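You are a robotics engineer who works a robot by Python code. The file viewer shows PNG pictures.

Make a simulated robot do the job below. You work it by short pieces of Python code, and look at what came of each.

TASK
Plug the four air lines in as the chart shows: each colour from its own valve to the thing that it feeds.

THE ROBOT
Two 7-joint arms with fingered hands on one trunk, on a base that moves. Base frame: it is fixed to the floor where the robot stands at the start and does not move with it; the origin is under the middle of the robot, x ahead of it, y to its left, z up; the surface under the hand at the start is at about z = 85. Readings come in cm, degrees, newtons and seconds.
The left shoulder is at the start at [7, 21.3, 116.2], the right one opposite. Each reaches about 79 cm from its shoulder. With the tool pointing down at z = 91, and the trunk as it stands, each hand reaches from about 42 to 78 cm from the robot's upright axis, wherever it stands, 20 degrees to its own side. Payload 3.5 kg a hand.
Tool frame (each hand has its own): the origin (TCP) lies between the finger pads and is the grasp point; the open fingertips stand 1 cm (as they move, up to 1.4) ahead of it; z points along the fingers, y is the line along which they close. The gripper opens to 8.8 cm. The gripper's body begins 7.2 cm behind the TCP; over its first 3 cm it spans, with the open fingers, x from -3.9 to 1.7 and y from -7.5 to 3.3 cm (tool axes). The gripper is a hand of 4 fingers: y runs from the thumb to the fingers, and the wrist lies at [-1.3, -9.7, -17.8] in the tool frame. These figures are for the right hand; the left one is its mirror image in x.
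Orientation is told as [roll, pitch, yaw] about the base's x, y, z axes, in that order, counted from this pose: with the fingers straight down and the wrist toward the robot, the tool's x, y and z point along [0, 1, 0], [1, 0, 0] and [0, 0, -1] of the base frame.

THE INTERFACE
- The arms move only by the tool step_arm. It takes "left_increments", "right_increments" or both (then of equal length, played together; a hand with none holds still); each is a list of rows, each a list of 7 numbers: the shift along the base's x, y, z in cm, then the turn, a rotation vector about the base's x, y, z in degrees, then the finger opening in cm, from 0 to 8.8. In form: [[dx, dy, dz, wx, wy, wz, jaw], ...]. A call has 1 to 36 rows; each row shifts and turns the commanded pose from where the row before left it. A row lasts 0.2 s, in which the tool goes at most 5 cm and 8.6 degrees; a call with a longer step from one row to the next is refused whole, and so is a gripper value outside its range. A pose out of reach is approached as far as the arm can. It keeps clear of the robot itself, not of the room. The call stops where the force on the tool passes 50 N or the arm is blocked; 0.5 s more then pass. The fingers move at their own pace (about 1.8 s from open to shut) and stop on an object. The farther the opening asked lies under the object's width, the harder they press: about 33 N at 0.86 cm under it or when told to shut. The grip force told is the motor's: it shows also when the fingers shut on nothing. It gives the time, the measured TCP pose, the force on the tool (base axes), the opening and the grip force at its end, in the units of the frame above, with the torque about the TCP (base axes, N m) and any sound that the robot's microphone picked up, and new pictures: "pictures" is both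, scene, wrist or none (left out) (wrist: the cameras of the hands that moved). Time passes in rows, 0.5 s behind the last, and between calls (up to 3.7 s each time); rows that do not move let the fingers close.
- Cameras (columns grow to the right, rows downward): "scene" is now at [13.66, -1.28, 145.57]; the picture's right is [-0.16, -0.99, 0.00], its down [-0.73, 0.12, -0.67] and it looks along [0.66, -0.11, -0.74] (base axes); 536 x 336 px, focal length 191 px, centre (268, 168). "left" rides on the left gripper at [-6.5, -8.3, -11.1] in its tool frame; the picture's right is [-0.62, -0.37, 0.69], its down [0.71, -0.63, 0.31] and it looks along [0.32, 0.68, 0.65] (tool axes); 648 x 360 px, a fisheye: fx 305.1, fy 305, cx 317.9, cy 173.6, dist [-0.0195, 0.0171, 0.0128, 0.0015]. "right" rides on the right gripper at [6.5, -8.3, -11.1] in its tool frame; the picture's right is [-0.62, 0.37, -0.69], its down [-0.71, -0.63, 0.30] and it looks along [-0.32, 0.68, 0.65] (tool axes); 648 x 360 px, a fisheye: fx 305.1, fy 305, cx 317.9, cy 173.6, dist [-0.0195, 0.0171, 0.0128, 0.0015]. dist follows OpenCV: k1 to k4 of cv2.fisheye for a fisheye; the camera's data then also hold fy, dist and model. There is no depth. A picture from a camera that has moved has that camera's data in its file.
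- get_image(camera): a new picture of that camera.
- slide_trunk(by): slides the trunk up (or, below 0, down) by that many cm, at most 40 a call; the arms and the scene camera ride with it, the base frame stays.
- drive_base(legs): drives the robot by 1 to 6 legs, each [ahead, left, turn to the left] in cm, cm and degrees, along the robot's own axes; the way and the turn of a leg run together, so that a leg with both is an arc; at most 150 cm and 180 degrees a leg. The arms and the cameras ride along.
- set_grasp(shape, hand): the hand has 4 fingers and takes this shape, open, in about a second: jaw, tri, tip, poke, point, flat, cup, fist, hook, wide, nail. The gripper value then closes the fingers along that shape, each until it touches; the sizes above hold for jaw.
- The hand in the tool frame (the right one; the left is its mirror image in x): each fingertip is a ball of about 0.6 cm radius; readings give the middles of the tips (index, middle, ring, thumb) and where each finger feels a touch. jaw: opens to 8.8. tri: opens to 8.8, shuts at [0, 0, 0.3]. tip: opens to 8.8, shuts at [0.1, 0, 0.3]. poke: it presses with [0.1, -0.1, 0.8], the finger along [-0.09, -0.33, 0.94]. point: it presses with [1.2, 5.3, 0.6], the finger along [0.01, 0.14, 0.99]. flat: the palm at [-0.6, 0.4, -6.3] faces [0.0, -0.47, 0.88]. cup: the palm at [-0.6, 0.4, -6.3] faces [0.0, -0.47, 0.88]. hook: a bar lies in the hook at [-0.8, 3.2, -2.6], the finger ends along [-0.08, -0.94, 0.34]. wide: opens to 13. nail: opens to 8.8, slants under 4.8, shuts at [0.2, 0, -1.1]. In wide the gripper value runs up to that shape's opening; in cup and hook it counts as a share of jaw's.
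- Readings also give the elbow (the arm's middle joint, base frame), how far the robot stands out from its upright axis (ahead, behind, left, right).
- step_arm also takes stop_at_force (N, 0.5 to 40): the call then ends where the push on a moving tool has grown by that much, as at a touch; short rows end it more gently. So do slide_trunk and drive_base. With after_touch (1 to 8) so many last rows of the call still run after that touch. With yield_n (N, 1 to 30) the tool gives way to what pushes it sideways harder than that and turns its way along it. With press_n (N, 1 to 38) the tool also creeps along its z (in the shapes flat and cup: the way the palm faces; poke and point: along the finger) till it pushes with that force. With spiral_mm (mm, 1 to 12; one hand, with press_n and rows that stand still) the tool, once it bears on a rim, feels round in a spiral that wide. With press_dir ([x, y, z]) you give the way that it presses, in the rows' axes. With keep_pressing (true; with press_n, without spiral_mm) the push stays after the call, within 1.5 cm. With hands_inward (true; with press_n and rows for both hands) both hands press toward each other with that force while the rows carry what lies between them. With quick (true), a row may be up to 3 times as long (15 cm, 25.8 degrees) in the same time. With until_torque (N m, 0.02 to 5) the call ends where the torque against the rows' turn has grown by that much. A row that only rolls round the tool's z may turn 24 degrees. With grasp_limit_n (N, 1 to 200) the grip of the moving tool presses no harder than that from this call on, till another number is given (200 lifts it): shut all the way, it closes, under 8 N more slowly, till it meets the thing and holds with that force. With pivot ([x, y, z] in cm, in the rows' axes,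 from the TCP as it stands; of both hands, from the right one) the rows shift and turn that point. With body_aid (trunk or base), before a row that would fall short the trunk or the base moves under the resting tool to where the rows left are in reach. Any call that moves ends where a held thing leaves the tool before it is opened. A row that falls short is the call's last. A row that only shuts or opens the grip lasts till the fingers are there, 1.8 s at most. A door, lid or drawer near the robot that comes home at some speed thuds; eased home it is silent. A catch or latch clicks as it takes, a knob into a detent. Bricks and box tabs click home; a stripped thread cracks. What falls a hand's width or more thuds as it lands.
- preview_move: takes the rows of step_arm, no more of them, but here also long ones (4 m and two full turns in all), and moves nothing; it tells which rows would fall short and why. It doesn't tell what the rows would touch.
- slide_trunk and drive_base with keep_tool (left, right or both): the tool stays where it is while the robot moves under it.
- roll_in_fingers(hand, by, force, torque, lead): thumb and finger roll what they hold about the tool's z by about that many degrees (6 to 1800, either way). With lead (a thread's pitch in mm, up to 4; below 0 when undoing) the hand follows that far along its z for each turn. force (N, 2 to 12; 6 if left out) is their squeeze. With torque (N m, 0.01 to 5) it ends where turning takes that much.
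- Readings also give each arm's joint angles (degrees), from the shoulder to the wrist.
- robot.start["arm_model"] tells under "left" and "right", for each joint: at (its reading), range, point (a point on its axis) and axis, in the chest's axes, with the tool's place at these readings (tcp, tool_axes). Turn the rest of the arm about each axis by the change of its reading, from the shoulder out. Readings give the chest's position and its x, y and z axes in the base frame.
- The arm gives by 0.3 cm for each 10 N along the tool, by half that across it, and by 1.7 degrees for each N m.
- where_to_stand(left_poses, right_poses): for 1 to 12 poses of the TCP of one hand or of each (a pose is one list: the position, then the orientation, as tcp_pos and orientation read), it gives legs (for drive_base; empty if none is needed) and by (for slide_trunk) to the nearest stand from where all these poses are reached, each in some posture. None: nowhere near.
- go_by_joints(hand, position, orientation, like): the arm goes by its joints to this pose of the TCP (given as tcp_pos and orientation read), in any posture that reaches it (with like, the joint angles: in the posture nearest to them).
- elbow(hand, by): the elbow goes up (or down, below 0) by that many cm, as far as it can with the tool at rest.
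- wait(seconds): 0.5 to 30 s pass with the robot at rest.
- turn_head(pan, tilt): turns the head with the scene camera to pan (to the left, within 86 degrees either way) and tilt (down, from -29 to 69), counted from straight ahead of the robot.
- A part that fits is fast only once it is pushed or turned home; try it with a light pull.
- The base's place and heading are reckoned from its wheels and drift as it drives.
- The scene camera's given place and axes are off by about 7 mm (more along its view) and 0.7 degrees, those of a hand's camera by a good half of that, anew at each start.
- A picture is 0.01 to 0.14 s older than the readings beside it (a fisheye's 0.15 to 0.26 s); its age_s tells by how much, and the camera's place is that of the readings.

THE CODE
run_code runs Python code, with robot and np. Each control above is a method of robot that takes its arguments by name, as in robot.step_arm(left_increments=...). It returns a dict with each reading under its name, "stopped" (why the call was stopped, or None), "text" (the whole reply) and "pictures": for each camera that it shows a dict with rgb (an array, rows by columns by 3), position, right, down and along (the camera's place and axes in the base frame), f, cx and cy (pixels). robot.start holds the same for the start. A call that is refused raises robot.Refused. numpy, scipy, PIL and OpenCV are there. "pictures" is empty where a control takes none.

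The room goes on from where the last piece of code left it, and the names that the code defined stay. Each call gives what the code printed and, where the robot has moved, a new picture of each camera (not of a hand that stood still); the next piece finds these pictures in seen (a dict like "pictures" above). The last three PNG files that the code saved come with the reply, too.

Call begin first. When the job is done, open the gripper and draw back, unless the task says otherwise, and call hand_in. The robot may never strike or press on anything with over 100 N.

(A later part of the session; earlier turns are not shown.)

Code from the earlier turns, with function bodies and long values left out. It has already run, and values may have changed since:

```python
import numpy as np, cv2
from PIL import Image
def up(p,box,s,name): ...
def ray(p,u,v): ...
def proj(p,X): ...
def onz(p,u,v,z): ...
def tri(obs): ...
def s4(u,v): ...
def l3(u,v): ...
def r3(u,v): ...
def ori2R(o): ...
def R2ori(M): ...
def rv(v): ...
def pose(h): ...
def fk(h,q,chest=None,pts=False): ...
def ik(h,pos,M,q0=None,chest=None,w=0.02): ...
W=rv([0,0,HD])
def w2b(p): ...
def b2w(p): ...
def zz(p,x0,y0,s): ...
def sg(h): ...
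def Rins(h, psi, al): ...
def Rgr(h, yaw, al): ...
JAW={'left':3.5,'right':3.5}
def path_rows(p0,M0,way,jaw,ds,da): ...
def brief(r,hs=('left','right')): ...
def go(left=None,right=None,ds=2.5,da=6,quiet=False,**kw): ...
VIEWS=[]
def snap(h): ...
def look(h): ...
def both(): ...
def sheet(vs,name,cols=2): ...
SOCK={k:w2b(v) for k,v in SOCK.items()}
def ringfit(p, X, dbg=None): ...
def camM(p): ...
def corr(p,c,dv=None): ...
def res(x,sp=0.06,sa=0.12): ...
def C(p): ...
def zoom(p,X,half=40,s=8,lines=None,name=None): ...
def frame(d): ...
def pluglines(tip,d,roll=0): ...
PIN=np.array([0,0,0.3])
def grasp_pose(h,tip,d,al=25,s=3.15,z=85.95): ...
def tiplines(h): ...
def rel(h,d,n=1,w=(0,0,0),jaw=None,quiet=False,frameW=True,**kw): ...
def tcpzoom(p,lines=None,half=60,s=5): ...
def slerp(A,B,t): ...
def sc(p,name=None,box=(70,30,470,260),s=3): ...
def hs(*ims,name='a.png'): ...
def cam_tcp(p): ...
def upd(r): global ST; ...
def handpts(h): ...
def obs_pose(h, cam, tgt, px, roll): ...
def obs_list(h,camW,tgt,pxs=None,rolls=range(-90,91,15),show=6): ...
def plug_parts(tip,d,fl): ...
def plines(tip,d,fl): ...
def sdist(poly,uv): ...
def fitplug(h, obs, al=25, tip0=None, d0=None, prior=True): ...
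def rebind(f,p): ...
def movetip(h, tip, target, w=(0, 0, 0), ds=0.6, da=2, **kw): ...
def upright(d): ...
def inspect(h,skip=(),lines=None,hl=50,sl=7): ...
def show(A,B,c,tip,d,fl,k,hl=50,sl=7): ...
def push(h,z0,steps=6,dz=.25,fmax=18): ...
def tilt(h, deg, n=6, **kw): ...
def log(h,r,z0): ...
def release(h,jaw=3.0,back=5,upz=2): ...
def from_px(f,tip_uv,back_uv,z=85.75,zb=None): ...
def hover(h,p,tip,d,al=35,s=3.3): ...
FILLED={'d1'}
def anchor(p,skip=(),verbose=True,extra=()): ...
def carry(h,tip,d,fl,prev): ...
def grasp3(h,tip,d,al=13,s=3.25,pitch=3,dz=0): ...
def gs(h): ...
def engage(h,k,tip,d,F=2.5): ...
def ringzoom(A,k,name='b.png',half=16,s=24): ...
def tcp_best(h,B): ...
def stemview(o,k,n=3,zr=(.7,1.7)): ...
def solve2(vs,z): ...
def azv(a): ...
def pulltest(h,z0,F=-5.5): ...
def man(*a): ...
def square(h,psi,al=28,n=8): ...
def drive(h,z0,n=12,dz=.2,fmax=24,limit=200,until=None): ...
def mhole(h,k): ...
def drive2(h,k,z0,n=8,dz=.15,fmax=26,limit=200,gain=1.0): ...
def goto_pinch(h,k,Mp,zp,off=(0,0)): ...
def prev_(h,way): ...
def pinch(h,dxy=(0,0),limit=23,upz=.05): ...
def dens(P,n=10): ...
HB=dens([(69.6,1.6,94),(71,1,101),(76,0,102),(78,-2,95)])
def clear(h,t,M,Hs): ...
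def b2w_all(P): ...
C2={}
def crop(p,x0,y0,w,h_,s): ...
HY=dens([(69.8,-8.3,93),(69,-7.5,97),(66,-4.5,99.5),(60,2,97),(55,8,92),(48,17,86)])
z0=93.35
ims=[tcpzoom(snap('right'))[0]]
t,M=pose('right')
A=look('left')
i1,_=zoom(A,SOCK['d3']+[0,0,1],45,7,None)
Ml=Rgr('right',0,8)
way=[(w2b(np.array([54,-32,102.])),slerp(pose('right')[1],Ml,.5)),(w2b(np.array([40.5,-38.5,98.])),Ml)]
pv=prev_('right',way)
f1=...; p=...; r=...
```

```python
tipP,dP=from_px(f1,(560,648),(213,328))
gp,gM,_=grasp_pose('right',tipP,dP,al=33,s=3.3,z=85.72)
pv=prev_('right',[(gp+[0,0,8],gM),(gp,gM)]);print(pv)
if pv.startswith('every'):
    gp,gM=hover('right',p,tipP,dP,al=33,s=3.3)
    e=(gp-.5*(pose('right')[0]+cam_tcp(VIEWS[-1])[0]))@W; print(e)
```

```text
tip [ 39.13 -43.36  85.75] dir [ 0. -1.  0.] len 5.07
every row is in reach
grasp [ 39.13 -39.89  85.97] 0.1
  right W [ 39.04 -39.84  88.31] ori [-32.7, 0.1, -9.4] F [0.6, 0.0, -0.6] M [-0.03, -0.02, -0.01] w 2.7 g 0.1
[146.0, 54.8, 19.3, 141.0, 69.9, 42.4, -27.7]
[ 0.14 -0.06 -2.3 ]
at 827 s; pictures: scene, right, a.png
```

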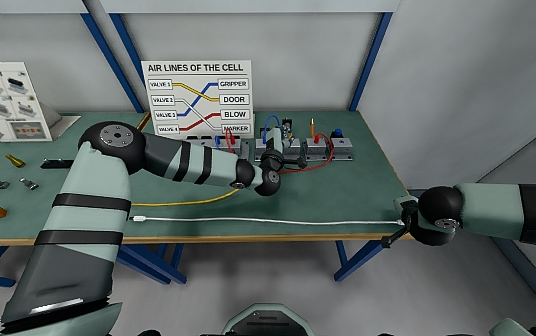

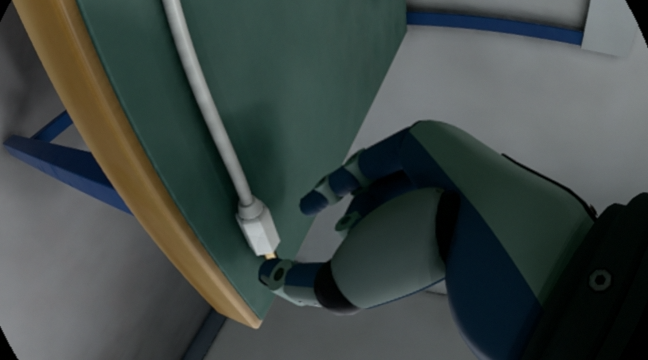

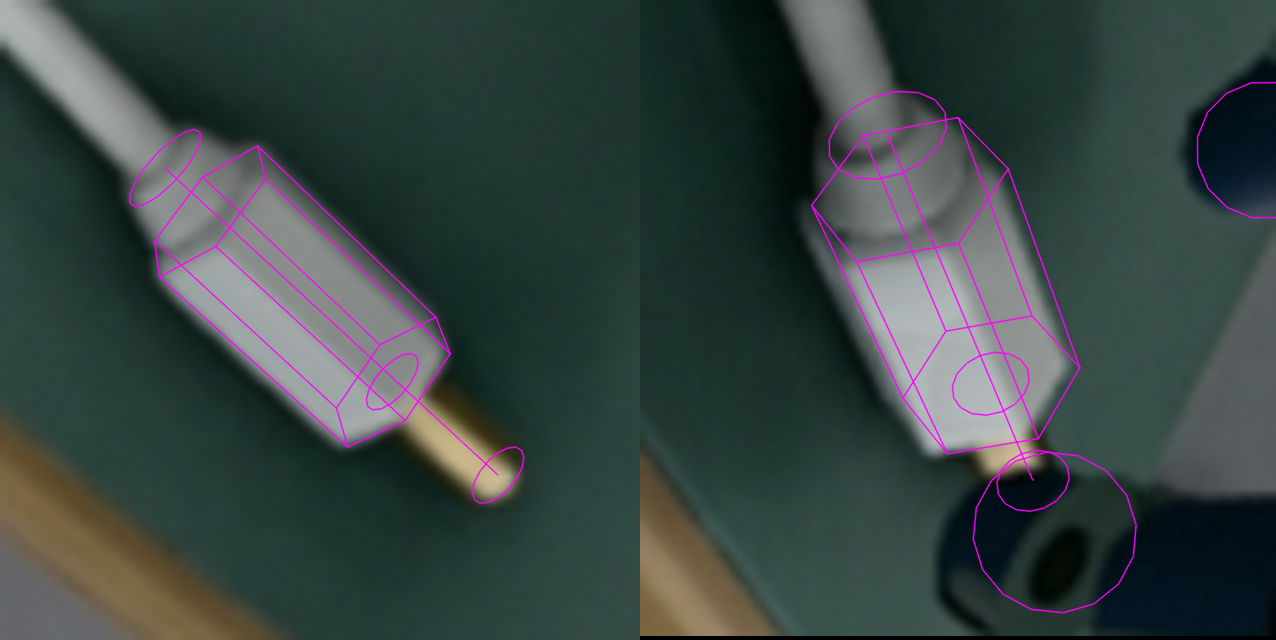

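```python
r=pinch('right',(e[0]-.05,e[1]))
```

```text
right W [ 39.05 -39.84  85.86] ori [-32.7, 0.1, -9.4] F [-0.1, -0.3, 0.4] M [-0.01, -0.03, -0.03] w 2.75 g 0.1
  STOPPED stopped in row 6 (right hand): the force on the tool changed by as much as was asked; the commanded pose now lies on the row's line, as far along as the tool got
   right_touch [[0.25, 2.24, 0.93], None, None, None]
   grip 4.1 w 1.02 tips [[0.03, 1.31, 0.42], [0.01, -1.15, 0.31]] touch [[0.04, 1.01, 0.4], [0.07, -0.78, 0.37]]
   grip 7.6 w 1.15 tips [[0.07, 1.11, 0.36], [0.01, -1.15, 0.31]] touch [[-0.02, 0.84, 0.22], [0.06, -0.84, 0.35]]
   grip 7.7 w 1.05 tips [[0.05, 1.18, 0.41], [0.01, -1.15, 0.31]] touch [[0.06, 0.98, 0.28], [0.14, -0.8, 0.39]]
   grip 10.8 w 0.89 tips [[0.05, 1.18, 0.41], [-0.06, -1.09, 0.22]] touch [[-0.02, 0.92, 0.31], [0.07, -0.83, 0.46]]
   grip 9.8 w 0.88 tips [[0.05, 1.18, 0.41], [-0.06, -1.09, 0.22]] touch [[0.02, 0.87, 0.27], [0.16, -0.78, 0.46]]
at 836 s; pictures: scene, right, a.png
```

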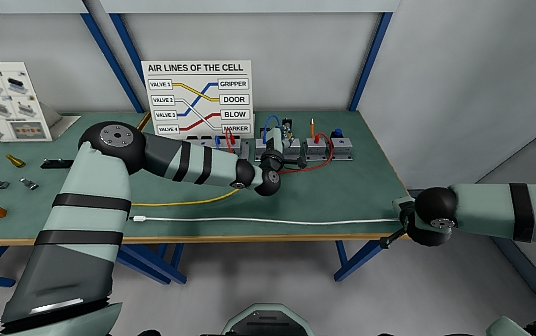

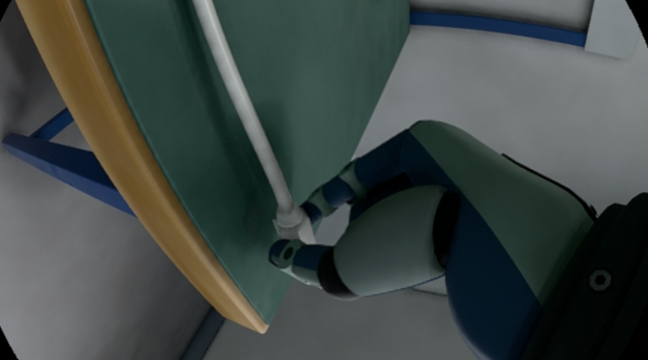

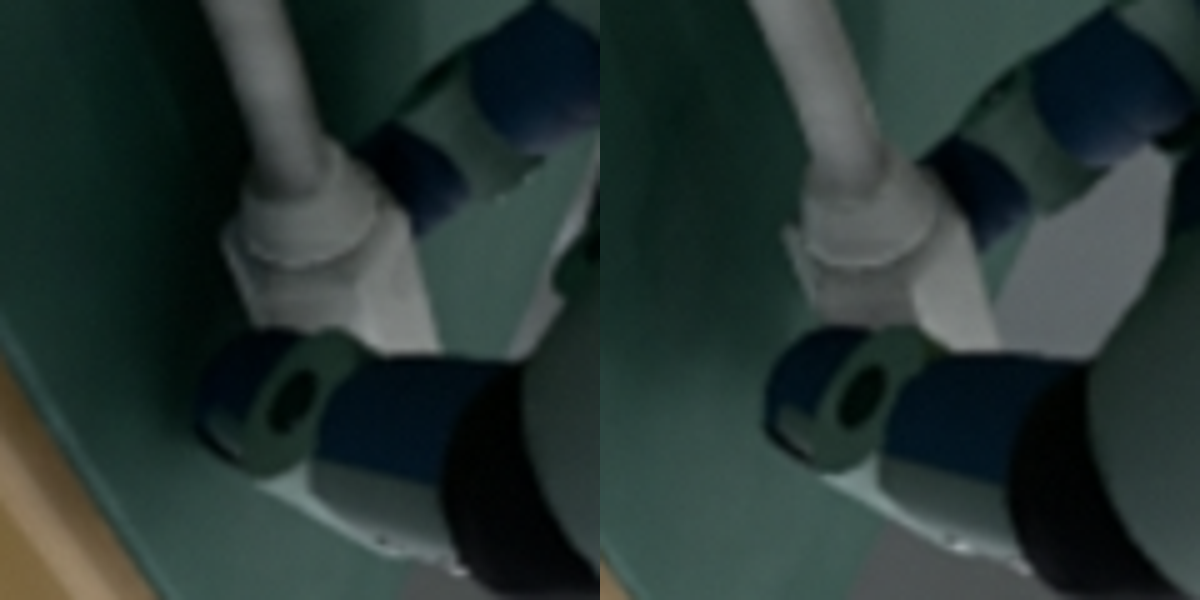

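```python
rel('left',[0,3,6],3,quiet=True,stop_at_force=5)
MiR=Rins('right',65,27)
t0,M0=pose('right')
pts=[(43,-39,88.3),(47,-37.5,89.5),(51,-35.5,91),(55,-33,92.5)]
way=[(w2b(np.array(q)),slerp(M0,MiR,(i+1)/4)) for i,q in enumerate(pts)]
pv=prev_('right',way);print(pv)
ims=[]
if pv.startswith('every'):
  for w_ in way:
    r=go(right=w_,ds=1,da=4,stop_at_force=6,quiet=True);gs('right')
    p=snap('right');ims.append(tcpzoom(p)[0])
    if r['stopped']: print(r['stopped']);break
  hs(*[cv2.resize(i,(400,400)) for i in ims])
Image.fromarray(snap('scene')['rgb'][70:260,90:470]).resize((1520,760),Image.BICUBIC).save('s.png')
```

```text
every row is in reach
   grip 10.1 w 0.89 tips [[0.05, 1.18, 0.41], [-0.06, -1.09, 0.22]] touch [[-0.02, 0.93, 0.31], [0.12, -0.7, 0.42]]
   grip 10.6 w 0.89 tips [[0.05, 1.18, 0.41], [-0.06, -1.09, 0.22]] touch [[0.01, 0.95, 0.28], [0.07, -0.68, 0.33]]
   grip 10.3 w 0.87 tips [[0.05, 1.18, 0.41], [-0.08, -1.16, 0.3]] touch [[-0.01, 0.89, 0.33], [0.04, -0.75, 0.46]]
   grip 10.1 w 0.8 tips [[0.05, 1.18, 0.41], [-0.08, -1.16, 0.3]] touch [[-0.03, 0.9, 0.25], [-0.03, -0.77, 0.48]]
at 849 s; pictures: scene, right, left, a.png, s.png
```

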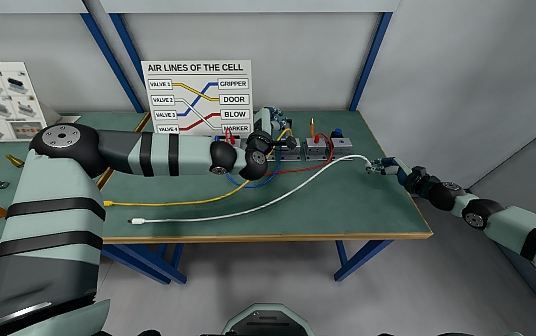

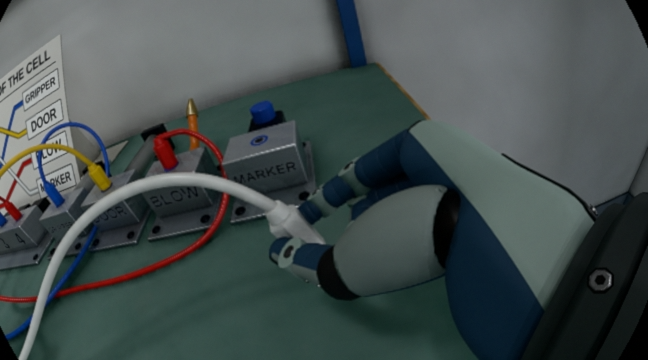

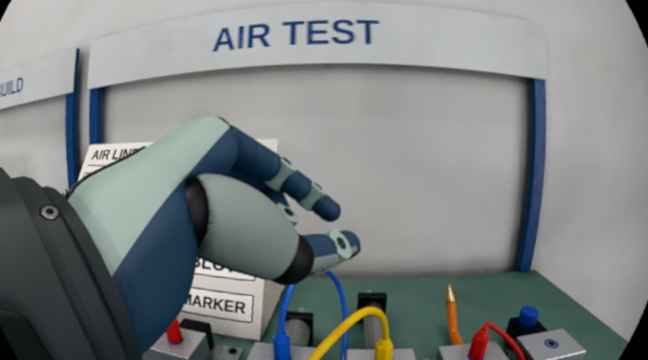

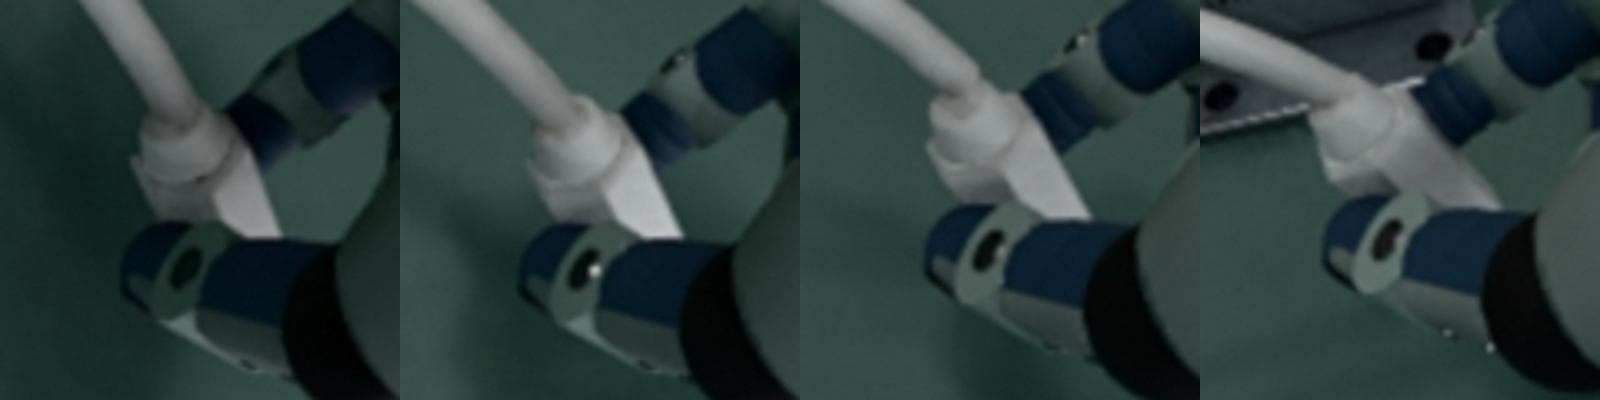

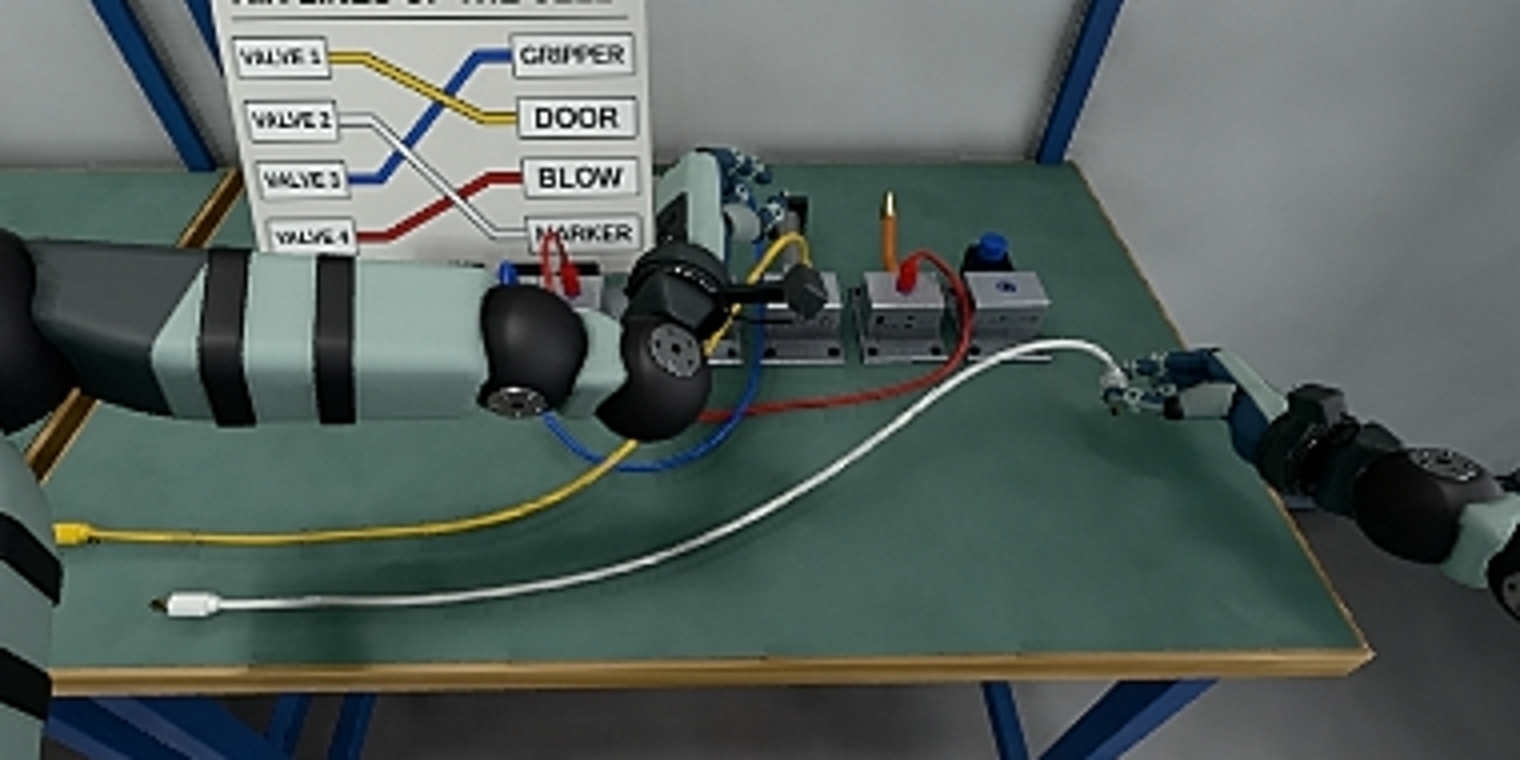

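```python
Mg=Rgr('right',14,37)
t0,M0=pose('right')
pts=[(55.3,-34,91.3),(55.6,-35,90),(56,-36,88.8),(56.5,-37.5,87.8),(58,-42,87.6)]
way=[(w2b(np.array(q)),slerp(M0,Mg,min(1,(i+1)/4))) for i,q in enumerate(pts)]
pv=prev_('right',way);print(pv)
ims=[]
if pv.startswith('every'):
  for w_ in way:
    r=go(right=w_,ds=1,da=4,stop_at_force=5,quiet=True);gs('right')
    p=snap('right');ims.append(tcpzoom(p)[0])
    if r['stopped']: print(r['stopped']);break
  hs(*[cv2.resize(i,(320,320)) for i in ims])
Image.fromarray(snap('scene')['rgb'][70:260,90:470]).resize((1520,760),Image.BICUBIC).save('s.png')
```

```text
every row is in reach
   grip 10.2 w 1.08 tips [[0.13, 1.17, 0.31], [0.12, -1.13, 0.18]] touch [[0.11, 0.82, 0.32], [0.06, -0.69, 0.35]]
   grip 10.0 w 1.07 tips [[0.07, 1.13, 0.29], [0.24, -1.05, 0.33]] touch [[0.07, 0.75, 0.3], [0.25, -0.73, 0.31]]
   grip 10.7 w 1.1 tips [[-0.02, 1.27, 0.38], [0.12, -1.16, 0.22]] touch [[0.03, 0.84, 0.33], [0.12, -0.72, 0.3]]
   grip 10.4 w 0.94 tips [[0.19, 1.12, 0.39], [-0.22, -1.09, 0.22]] touch [[0.09, 0.75, 0.31], [-0.07, -0.7, 0.3]]
   grip 10.3 w 0.94 tips [[0.19, 1.12, 0.39], [0.3, -1.11, 0.28]] touch [[0.22, 0.81, 0.32], [0.32, -0.69, 0.27]]
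at 861 s; pictures: scene, right, a.png, s.png
```

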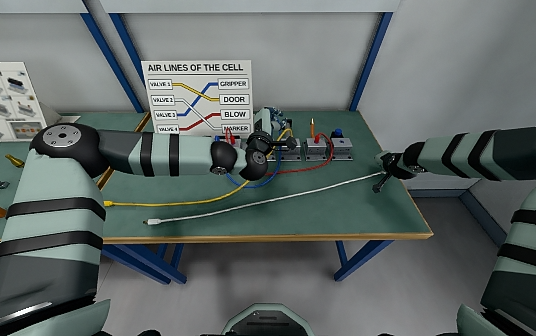

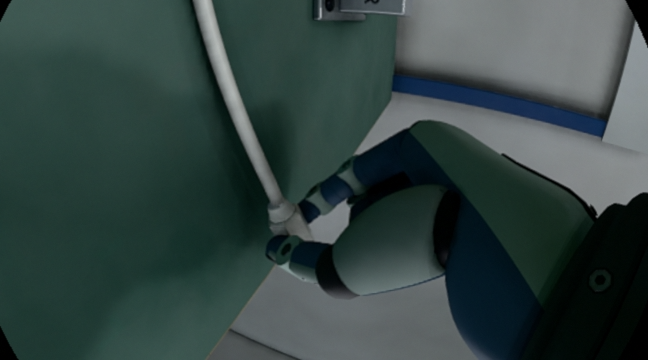

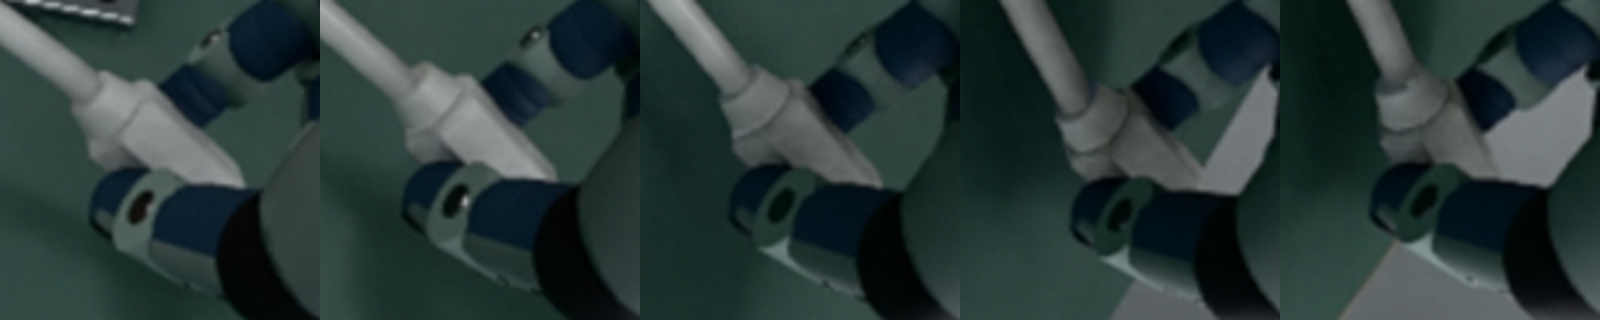

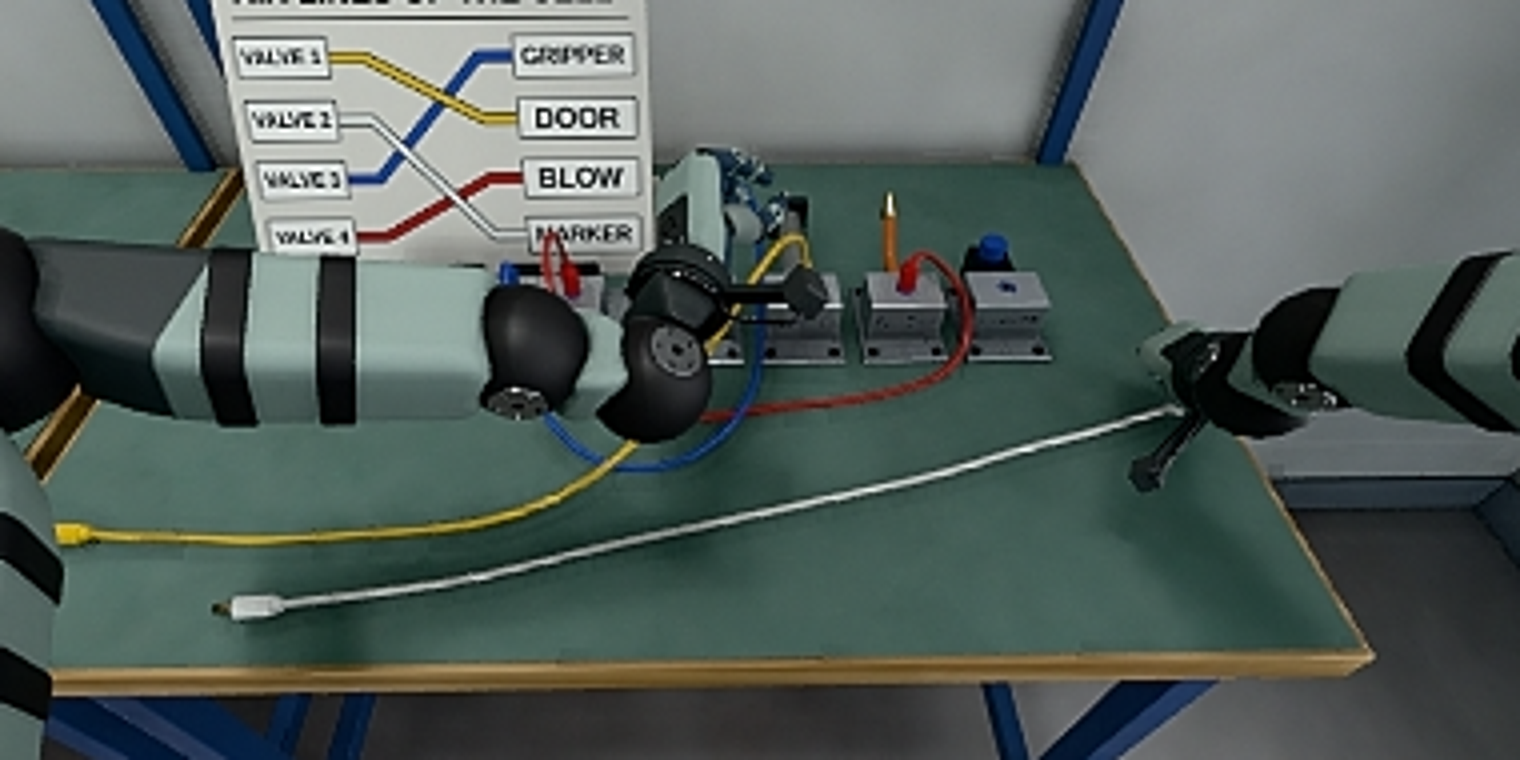

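```python
way=[(w2b(np.array([60.5,-47.5,87.6])),Mg),(w2b(np.array([60.5,-41,87.3])),Mg)]
pv=prev_('right',way);print(pv)
r=go(right=way,ds=1,da=4,stop_at_force=5);gs('right')
i1=tcpzoom(snap('right'))[0]
r=rel('right',[0,0,-1.8],12,stop_at_force=2.5);gs('right')
i2=tcpzoom(look('right'))[0]
hs(i1,i2)
Image.fromarray(snap('scene')['rgb'][70:260,90:470]).resize((1520,760),Image.BICUBIC).save('s.png')
```

```text
every row is in reach
  right W [ 60.46 -40.86  87.28] ori [-37.4, -0.3, 4.7] F [-0.1, -1.1, 0.5] M [-0.03, -0.01, 0.01] w 0.91 g 10.2
   right_touch [[0.28, 0.83, 0.22], None, None, [0.2, -0.78, 0.27]]
   grip 10.2 w 0.91 tips [[0.19, 1.21, 0.32], [0.22, -1.1, 0.29]] touch [[0.28, 0.83, 0.22], [0.2, -0.78, 0.27]]
  right W [ 60.41 -40.92  86.35] ori [-37.4, -0.2, 4.8] F [-0.4, 0.5, 0.9] M [0.08, 0.03, 0.03] w 0.96 g 13.9
  STOPPED stopped in row 9 (right hand): the force on the tool changed by as much as was asked; the commanded pose now lies on the row's line, as far along as the tool got
   right_touch [[-0.02, 0.79, 0.21], None, None, [0.12, -0.65, 0.3]]
   grip 13.9 w 0.96 tips [[0.02, 1.08, 0.3], [0.12, -0.98, 0.29]] touch [[-0.02, 0.79, 0.21], [0.12, -0.65, 0.3]]
at 870 s; pictures: scene, right, a.png, s.png
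```

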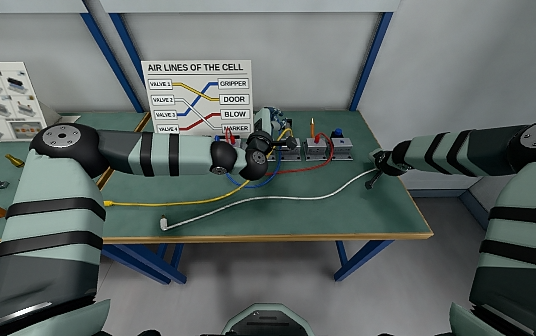

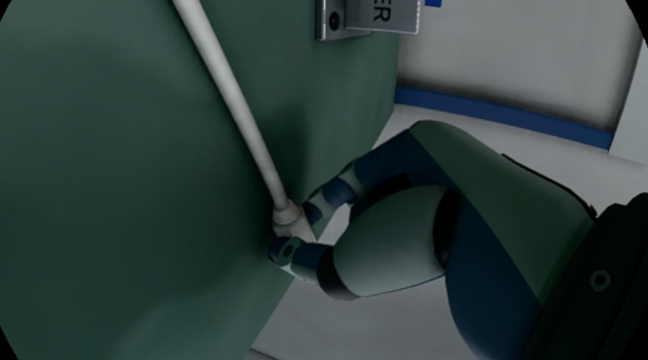

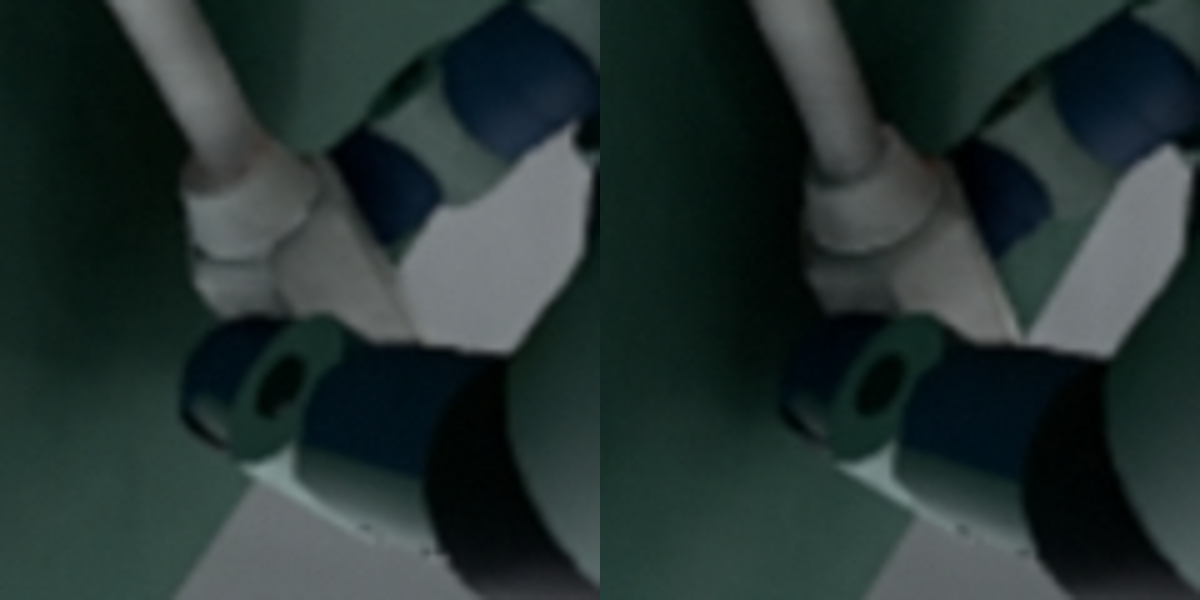

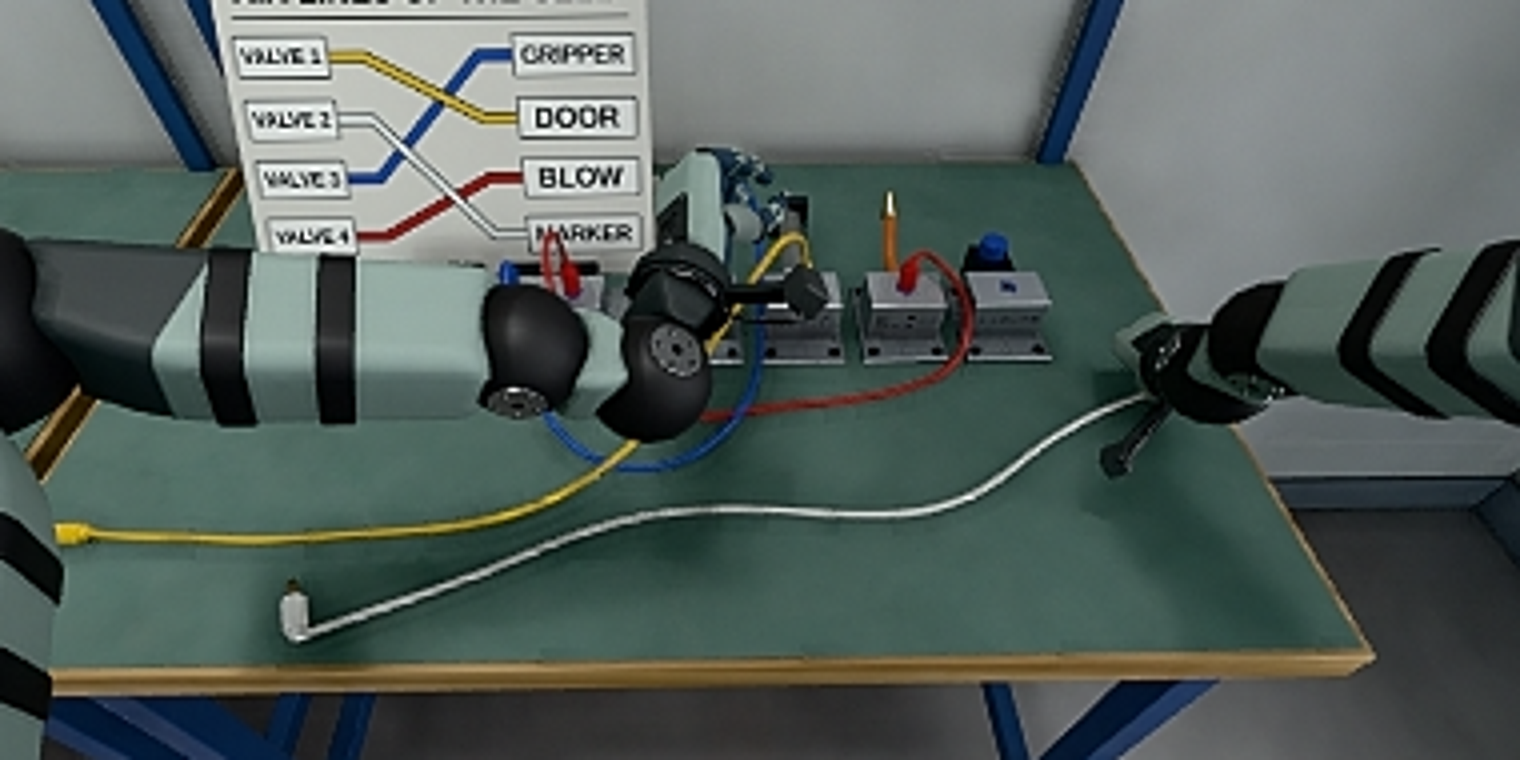

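```python
r=rel('right',[0,0,-.45],5,stop_at_force=2.5);gs('right')
i1=tcpzoom(look('right'))[0]
r=rel('right',[0,0,1.3],5,quiet=True);gs('right')
r=rel('right',[0,0,0],3,grasp_limit_n=28,quiet=True);gs('right')
i2=tcpzoom(look('right'))[0];gs('right')
hs(i1,i2)
```

```text
right W [ 60.6  -40.83  86.63] ori [-37.5, -0.6, 4.6] F [0.3, 0.2, 5.7] M [0.03, -0.03, 0.0] w 0.96 g 13.5
  STOPPED stopped in row 5 (right hand): the force on the tool changed by as much as was asked; the commanded pose now lies on the row's line, as far along as the tool got
   right_touch [[0.86, 0.76, 0.54], None, None, [-0.21, -0.6, 0.2]]
   grip 13.5 w 0.96 tips [[0.87, 0.92, 0.31], [-0.38, -0.74, 0.19]] touch [[0.86, 0.76, 0.54], [-0.21, -0.6, 0.2]]
   grip 10.3 w 0.97 tips [[0.04, 1.1, 0.33], [0.22, -1.09, 0.29]] touch [[0.1, 0.85, 0.33], [0.16, -0.74, 0.31]]
   grip 12.2 w 0.97 tips [[0.04, 1.1, 0.33], [-0.02, -1.07, 0.33]] touch [[0.02, 0.77, 0.35], [0.07, -0.65, 0.34]]
   grip 13.0 w 0.97 tips [[0.04, 1.1, 0.33], [-0.02, -1.07, 0.33]] touch [[-0.02, 0.82, 0.26], [-0.01, -0.8, 0.26]]
at 875 s; pictures: scene, right, a.png
```

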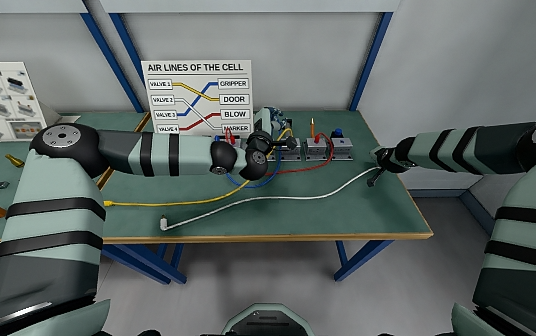

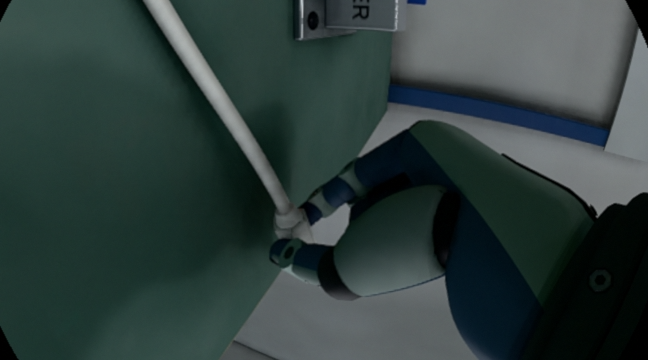

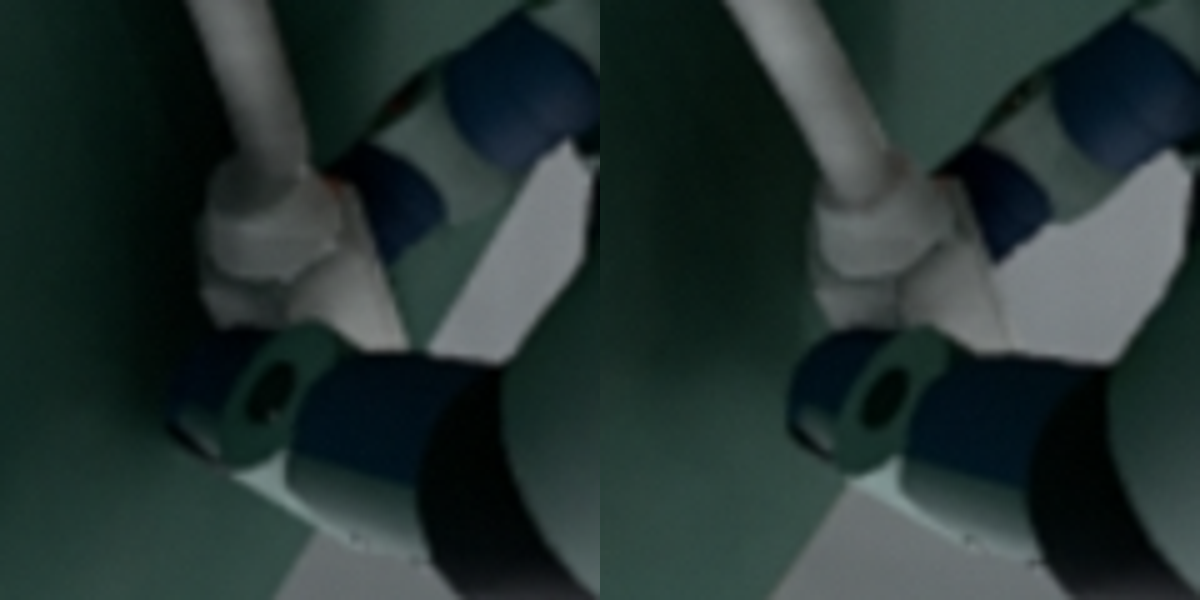

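```python
MiR=Rins('right',50,29)
t0,M0=pose('right')
pts=[(60.5,-39.5,88.5),(60.5,-37.5,90),(61,-35,92),(62,-32.5,95)]
way=[(w2b(np.array(q)),slerp(M0,MiR,(i+1)/4)) for i,q in enumerate(pts)]
pv=prev_('right',way);print(pv)
ims=[]
if pv.startswith('every'):
  for w_ in way:
    r=go(right=w_,ds=1,da=4,stop_at_force=6,quiet=True);gs('right')
    p=snap('right');ims.append(tcpzoom(p)[0])
    if r['stopped']: print(r['stopped']);break
  hs(*[cv2.resize(i,(400,400)) for i in ims])
Image.fromarray(snap('scene')['rgb'][70:260,90:470]).resize((1520,760),Image.BICUBIC).save('s.png')
```

```text
every row is in reach
   grip 12.2 w 0.97 tips [[0.04, 1.1, 0.33], [-0.02, -1.15, 0.18]] touch [[-0.01, 0.77, 0.32], [-0.02, -0.72, 0.25]]
   grip 12.7 w 0.97 tips [[0.04, 1.1, 0.33], [-0.02, -1.15, 0.18]] touch [[-0.02, 0.74, 0.23], [-0.01, -0.7, 0.31]]
   grip 12.9 w 0.97 tips [[0.04, 1.1, 0.33], [0.1, -1.09, 0.17]] touch [[-0.02, 0.74, 0.32], [0.08, -0.72, 0.25]]
   grip 12.3 w 0.97 tips [[0.04, 1.1, 0.33], [-0.02, -1.14, 0.14]] touch [[0.01, 0.77, 0.26], [0.02, -0.7, 0.33]]
at 884 s; pictures: scene, right, a.png, s.png
```

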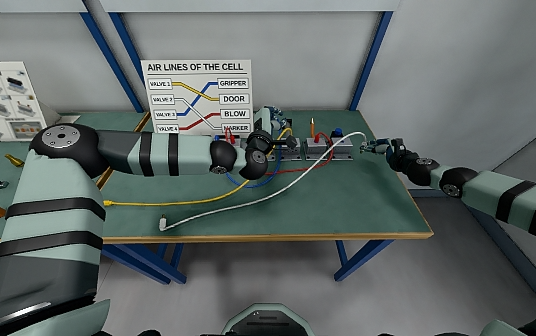

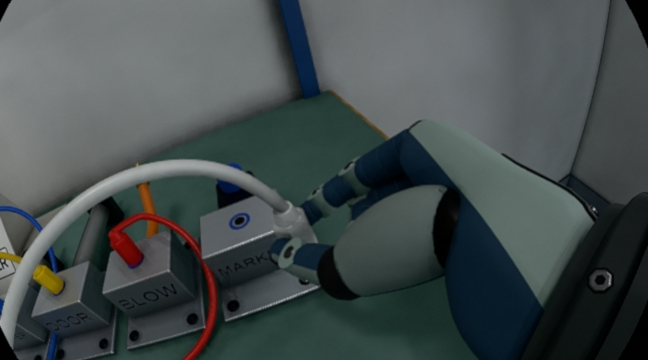

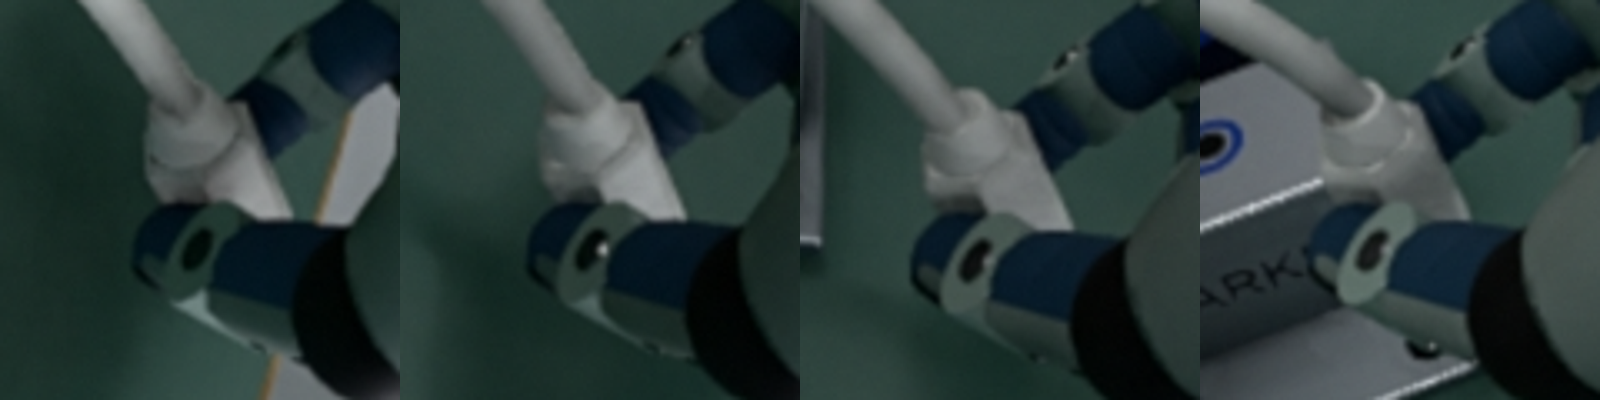

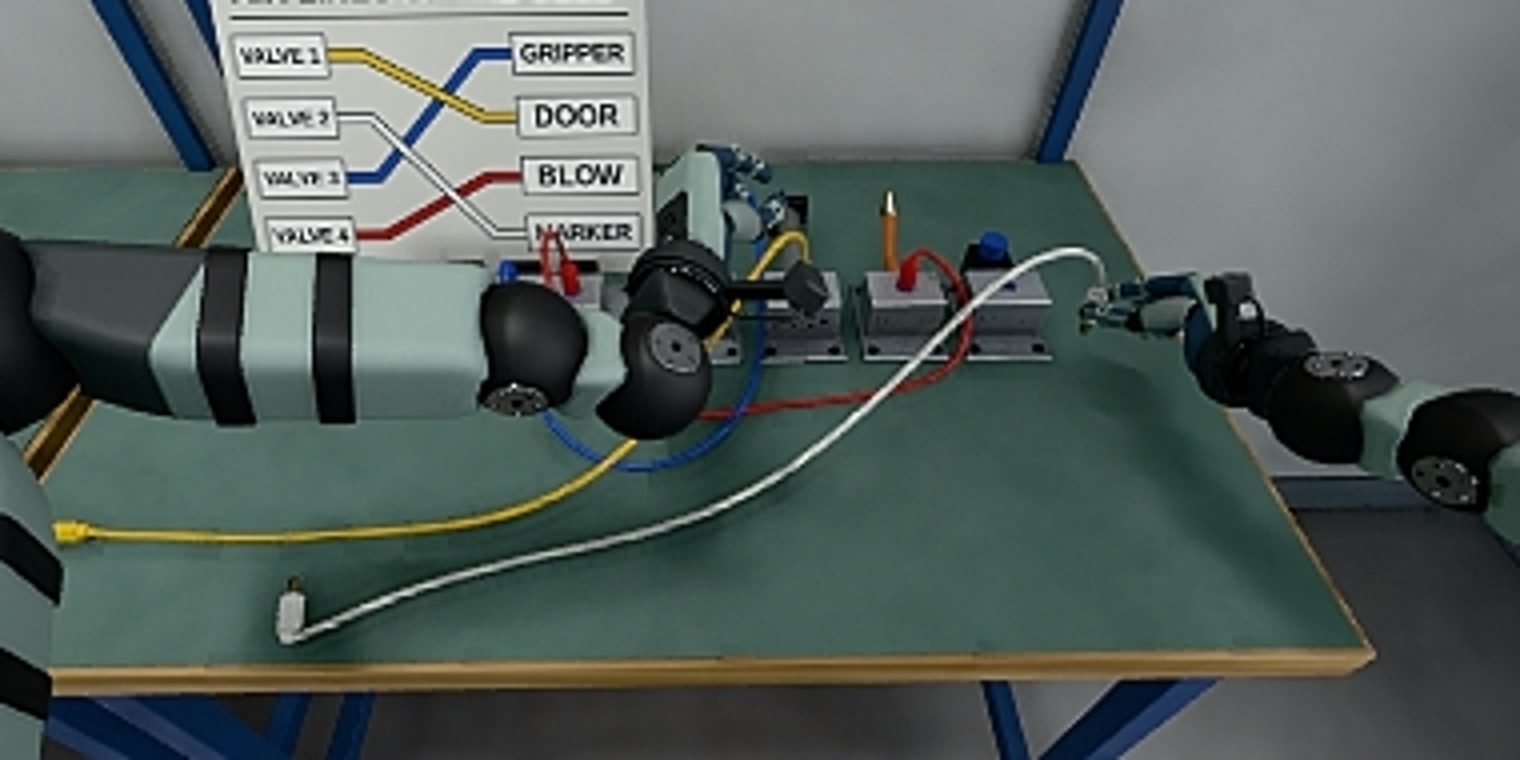

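```python
way=[(w2b(np.array([66,-30,96.])),MiR),(SOCK['d4']+[0,0,5.4]-MiR@PIN,MiR)]
pv=prev_('right',way);print(pv)
if pv.startswith('every'):
    r=go(right=way,ds=1,da=3,stop_at_force=4);gs('right')
HW=dens([(70.4,-28.3,97),(69.5,-27,100.5),(66,-23,102.5),(62,-18,100),(58,-13,95),(50,-2,86)])
RH=b2w_all(pose('right')[0]+handpts('right')@pose('right')[1].T)
for nm,cam,px,roll in [('e1',(46,-19,108),(460,320),-10),('e2',(45,-19,107),(460,320),-10),('e3',(45,-20,108),(480,320),-10),('e4',(58,-6,111),(470,320),0),('e5',(60,-6,110),(470,320),0),('e6',(61,-6,111),(470,320),0),('e7',(46,-19,108),(460,320),0)]:
    t,M=obs_pose('left',w2b(np.array(cam,float)),SOCK['d4']+[0,0,1],px,roll); C2[nm]=(t,M)
    q,e=ik('left',t,M)
    print(nm,b2w(t),clear('left',t,M,[HW,HY,HB,RH]),q.round(0),round(e,2))
Image.fromarray(snap('scene')['rgb'][70:260,90:470]).resize((1520,760),Image.BICUBIC).save('s.png')
```

```text
every row is in reach
  right W [ 70.4  -28.34  95.7 ] ori [60.9, -0.1, -49.6] F [-0.9, -0.7, -0.3] M [-0.04, 0.01, -0.03] w 0.89 g 12.6
   right_touch [[0.11, 0.88, 0.24], None, None, [0.1, -0.61, 0.22]]
   grip 12.6 w 0.89 tips [[0.12, 1.2, 0.33], [-0.01, -1.04, 0.18]] touch [[0.11, 0.88, 0.24], [0.1, -0.61, 0.22]]
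e1 [ 60.45 -17.12 103.47] [3.3, 9.2, 15.6, 10.2] [ 89.  -1.  76.  85. -20.  76. -49.] 0.0
e2 [ 59.6  -16.99 103.03] [3.3, 9.4, 16.0, 10.5] [ 91.  -2.  70.  86. -26.  79. -46.] 0.0
e3 [ 59.19 -16.46 103.65] [4.1, 10.3, 16.6, 10.5] [ 91.  -3.  76.  87. -10.  86. -40.] 0.0
e4 [ 70.13 -14.02 106.37] [8.6, 4.8, 7.5, 15.6] [ 94.   5.  73.  46. -10. -12. -38.] 0.0
e5 [ 71.55 -14.89 105.47] [8.6, 4.0, 6.0, 14.6] [ 88.  -8.  87.  19.  -2. -31. -50.] 0.02
e6 [ 72.15 -15.17 106.04] [9.1, 5.3, 5.9, 14.9] [ 90. -11.  85.  12.  -0. -36. -49.] 1.0
e7 [ 60.8  -17.94 104.44] [3.8, 10.6, 16.3, 9.5] [ 89.   1.  78.  85. -18.  69. -56.] 0.0
at 889 s; pictures: scene, right, s.png
```

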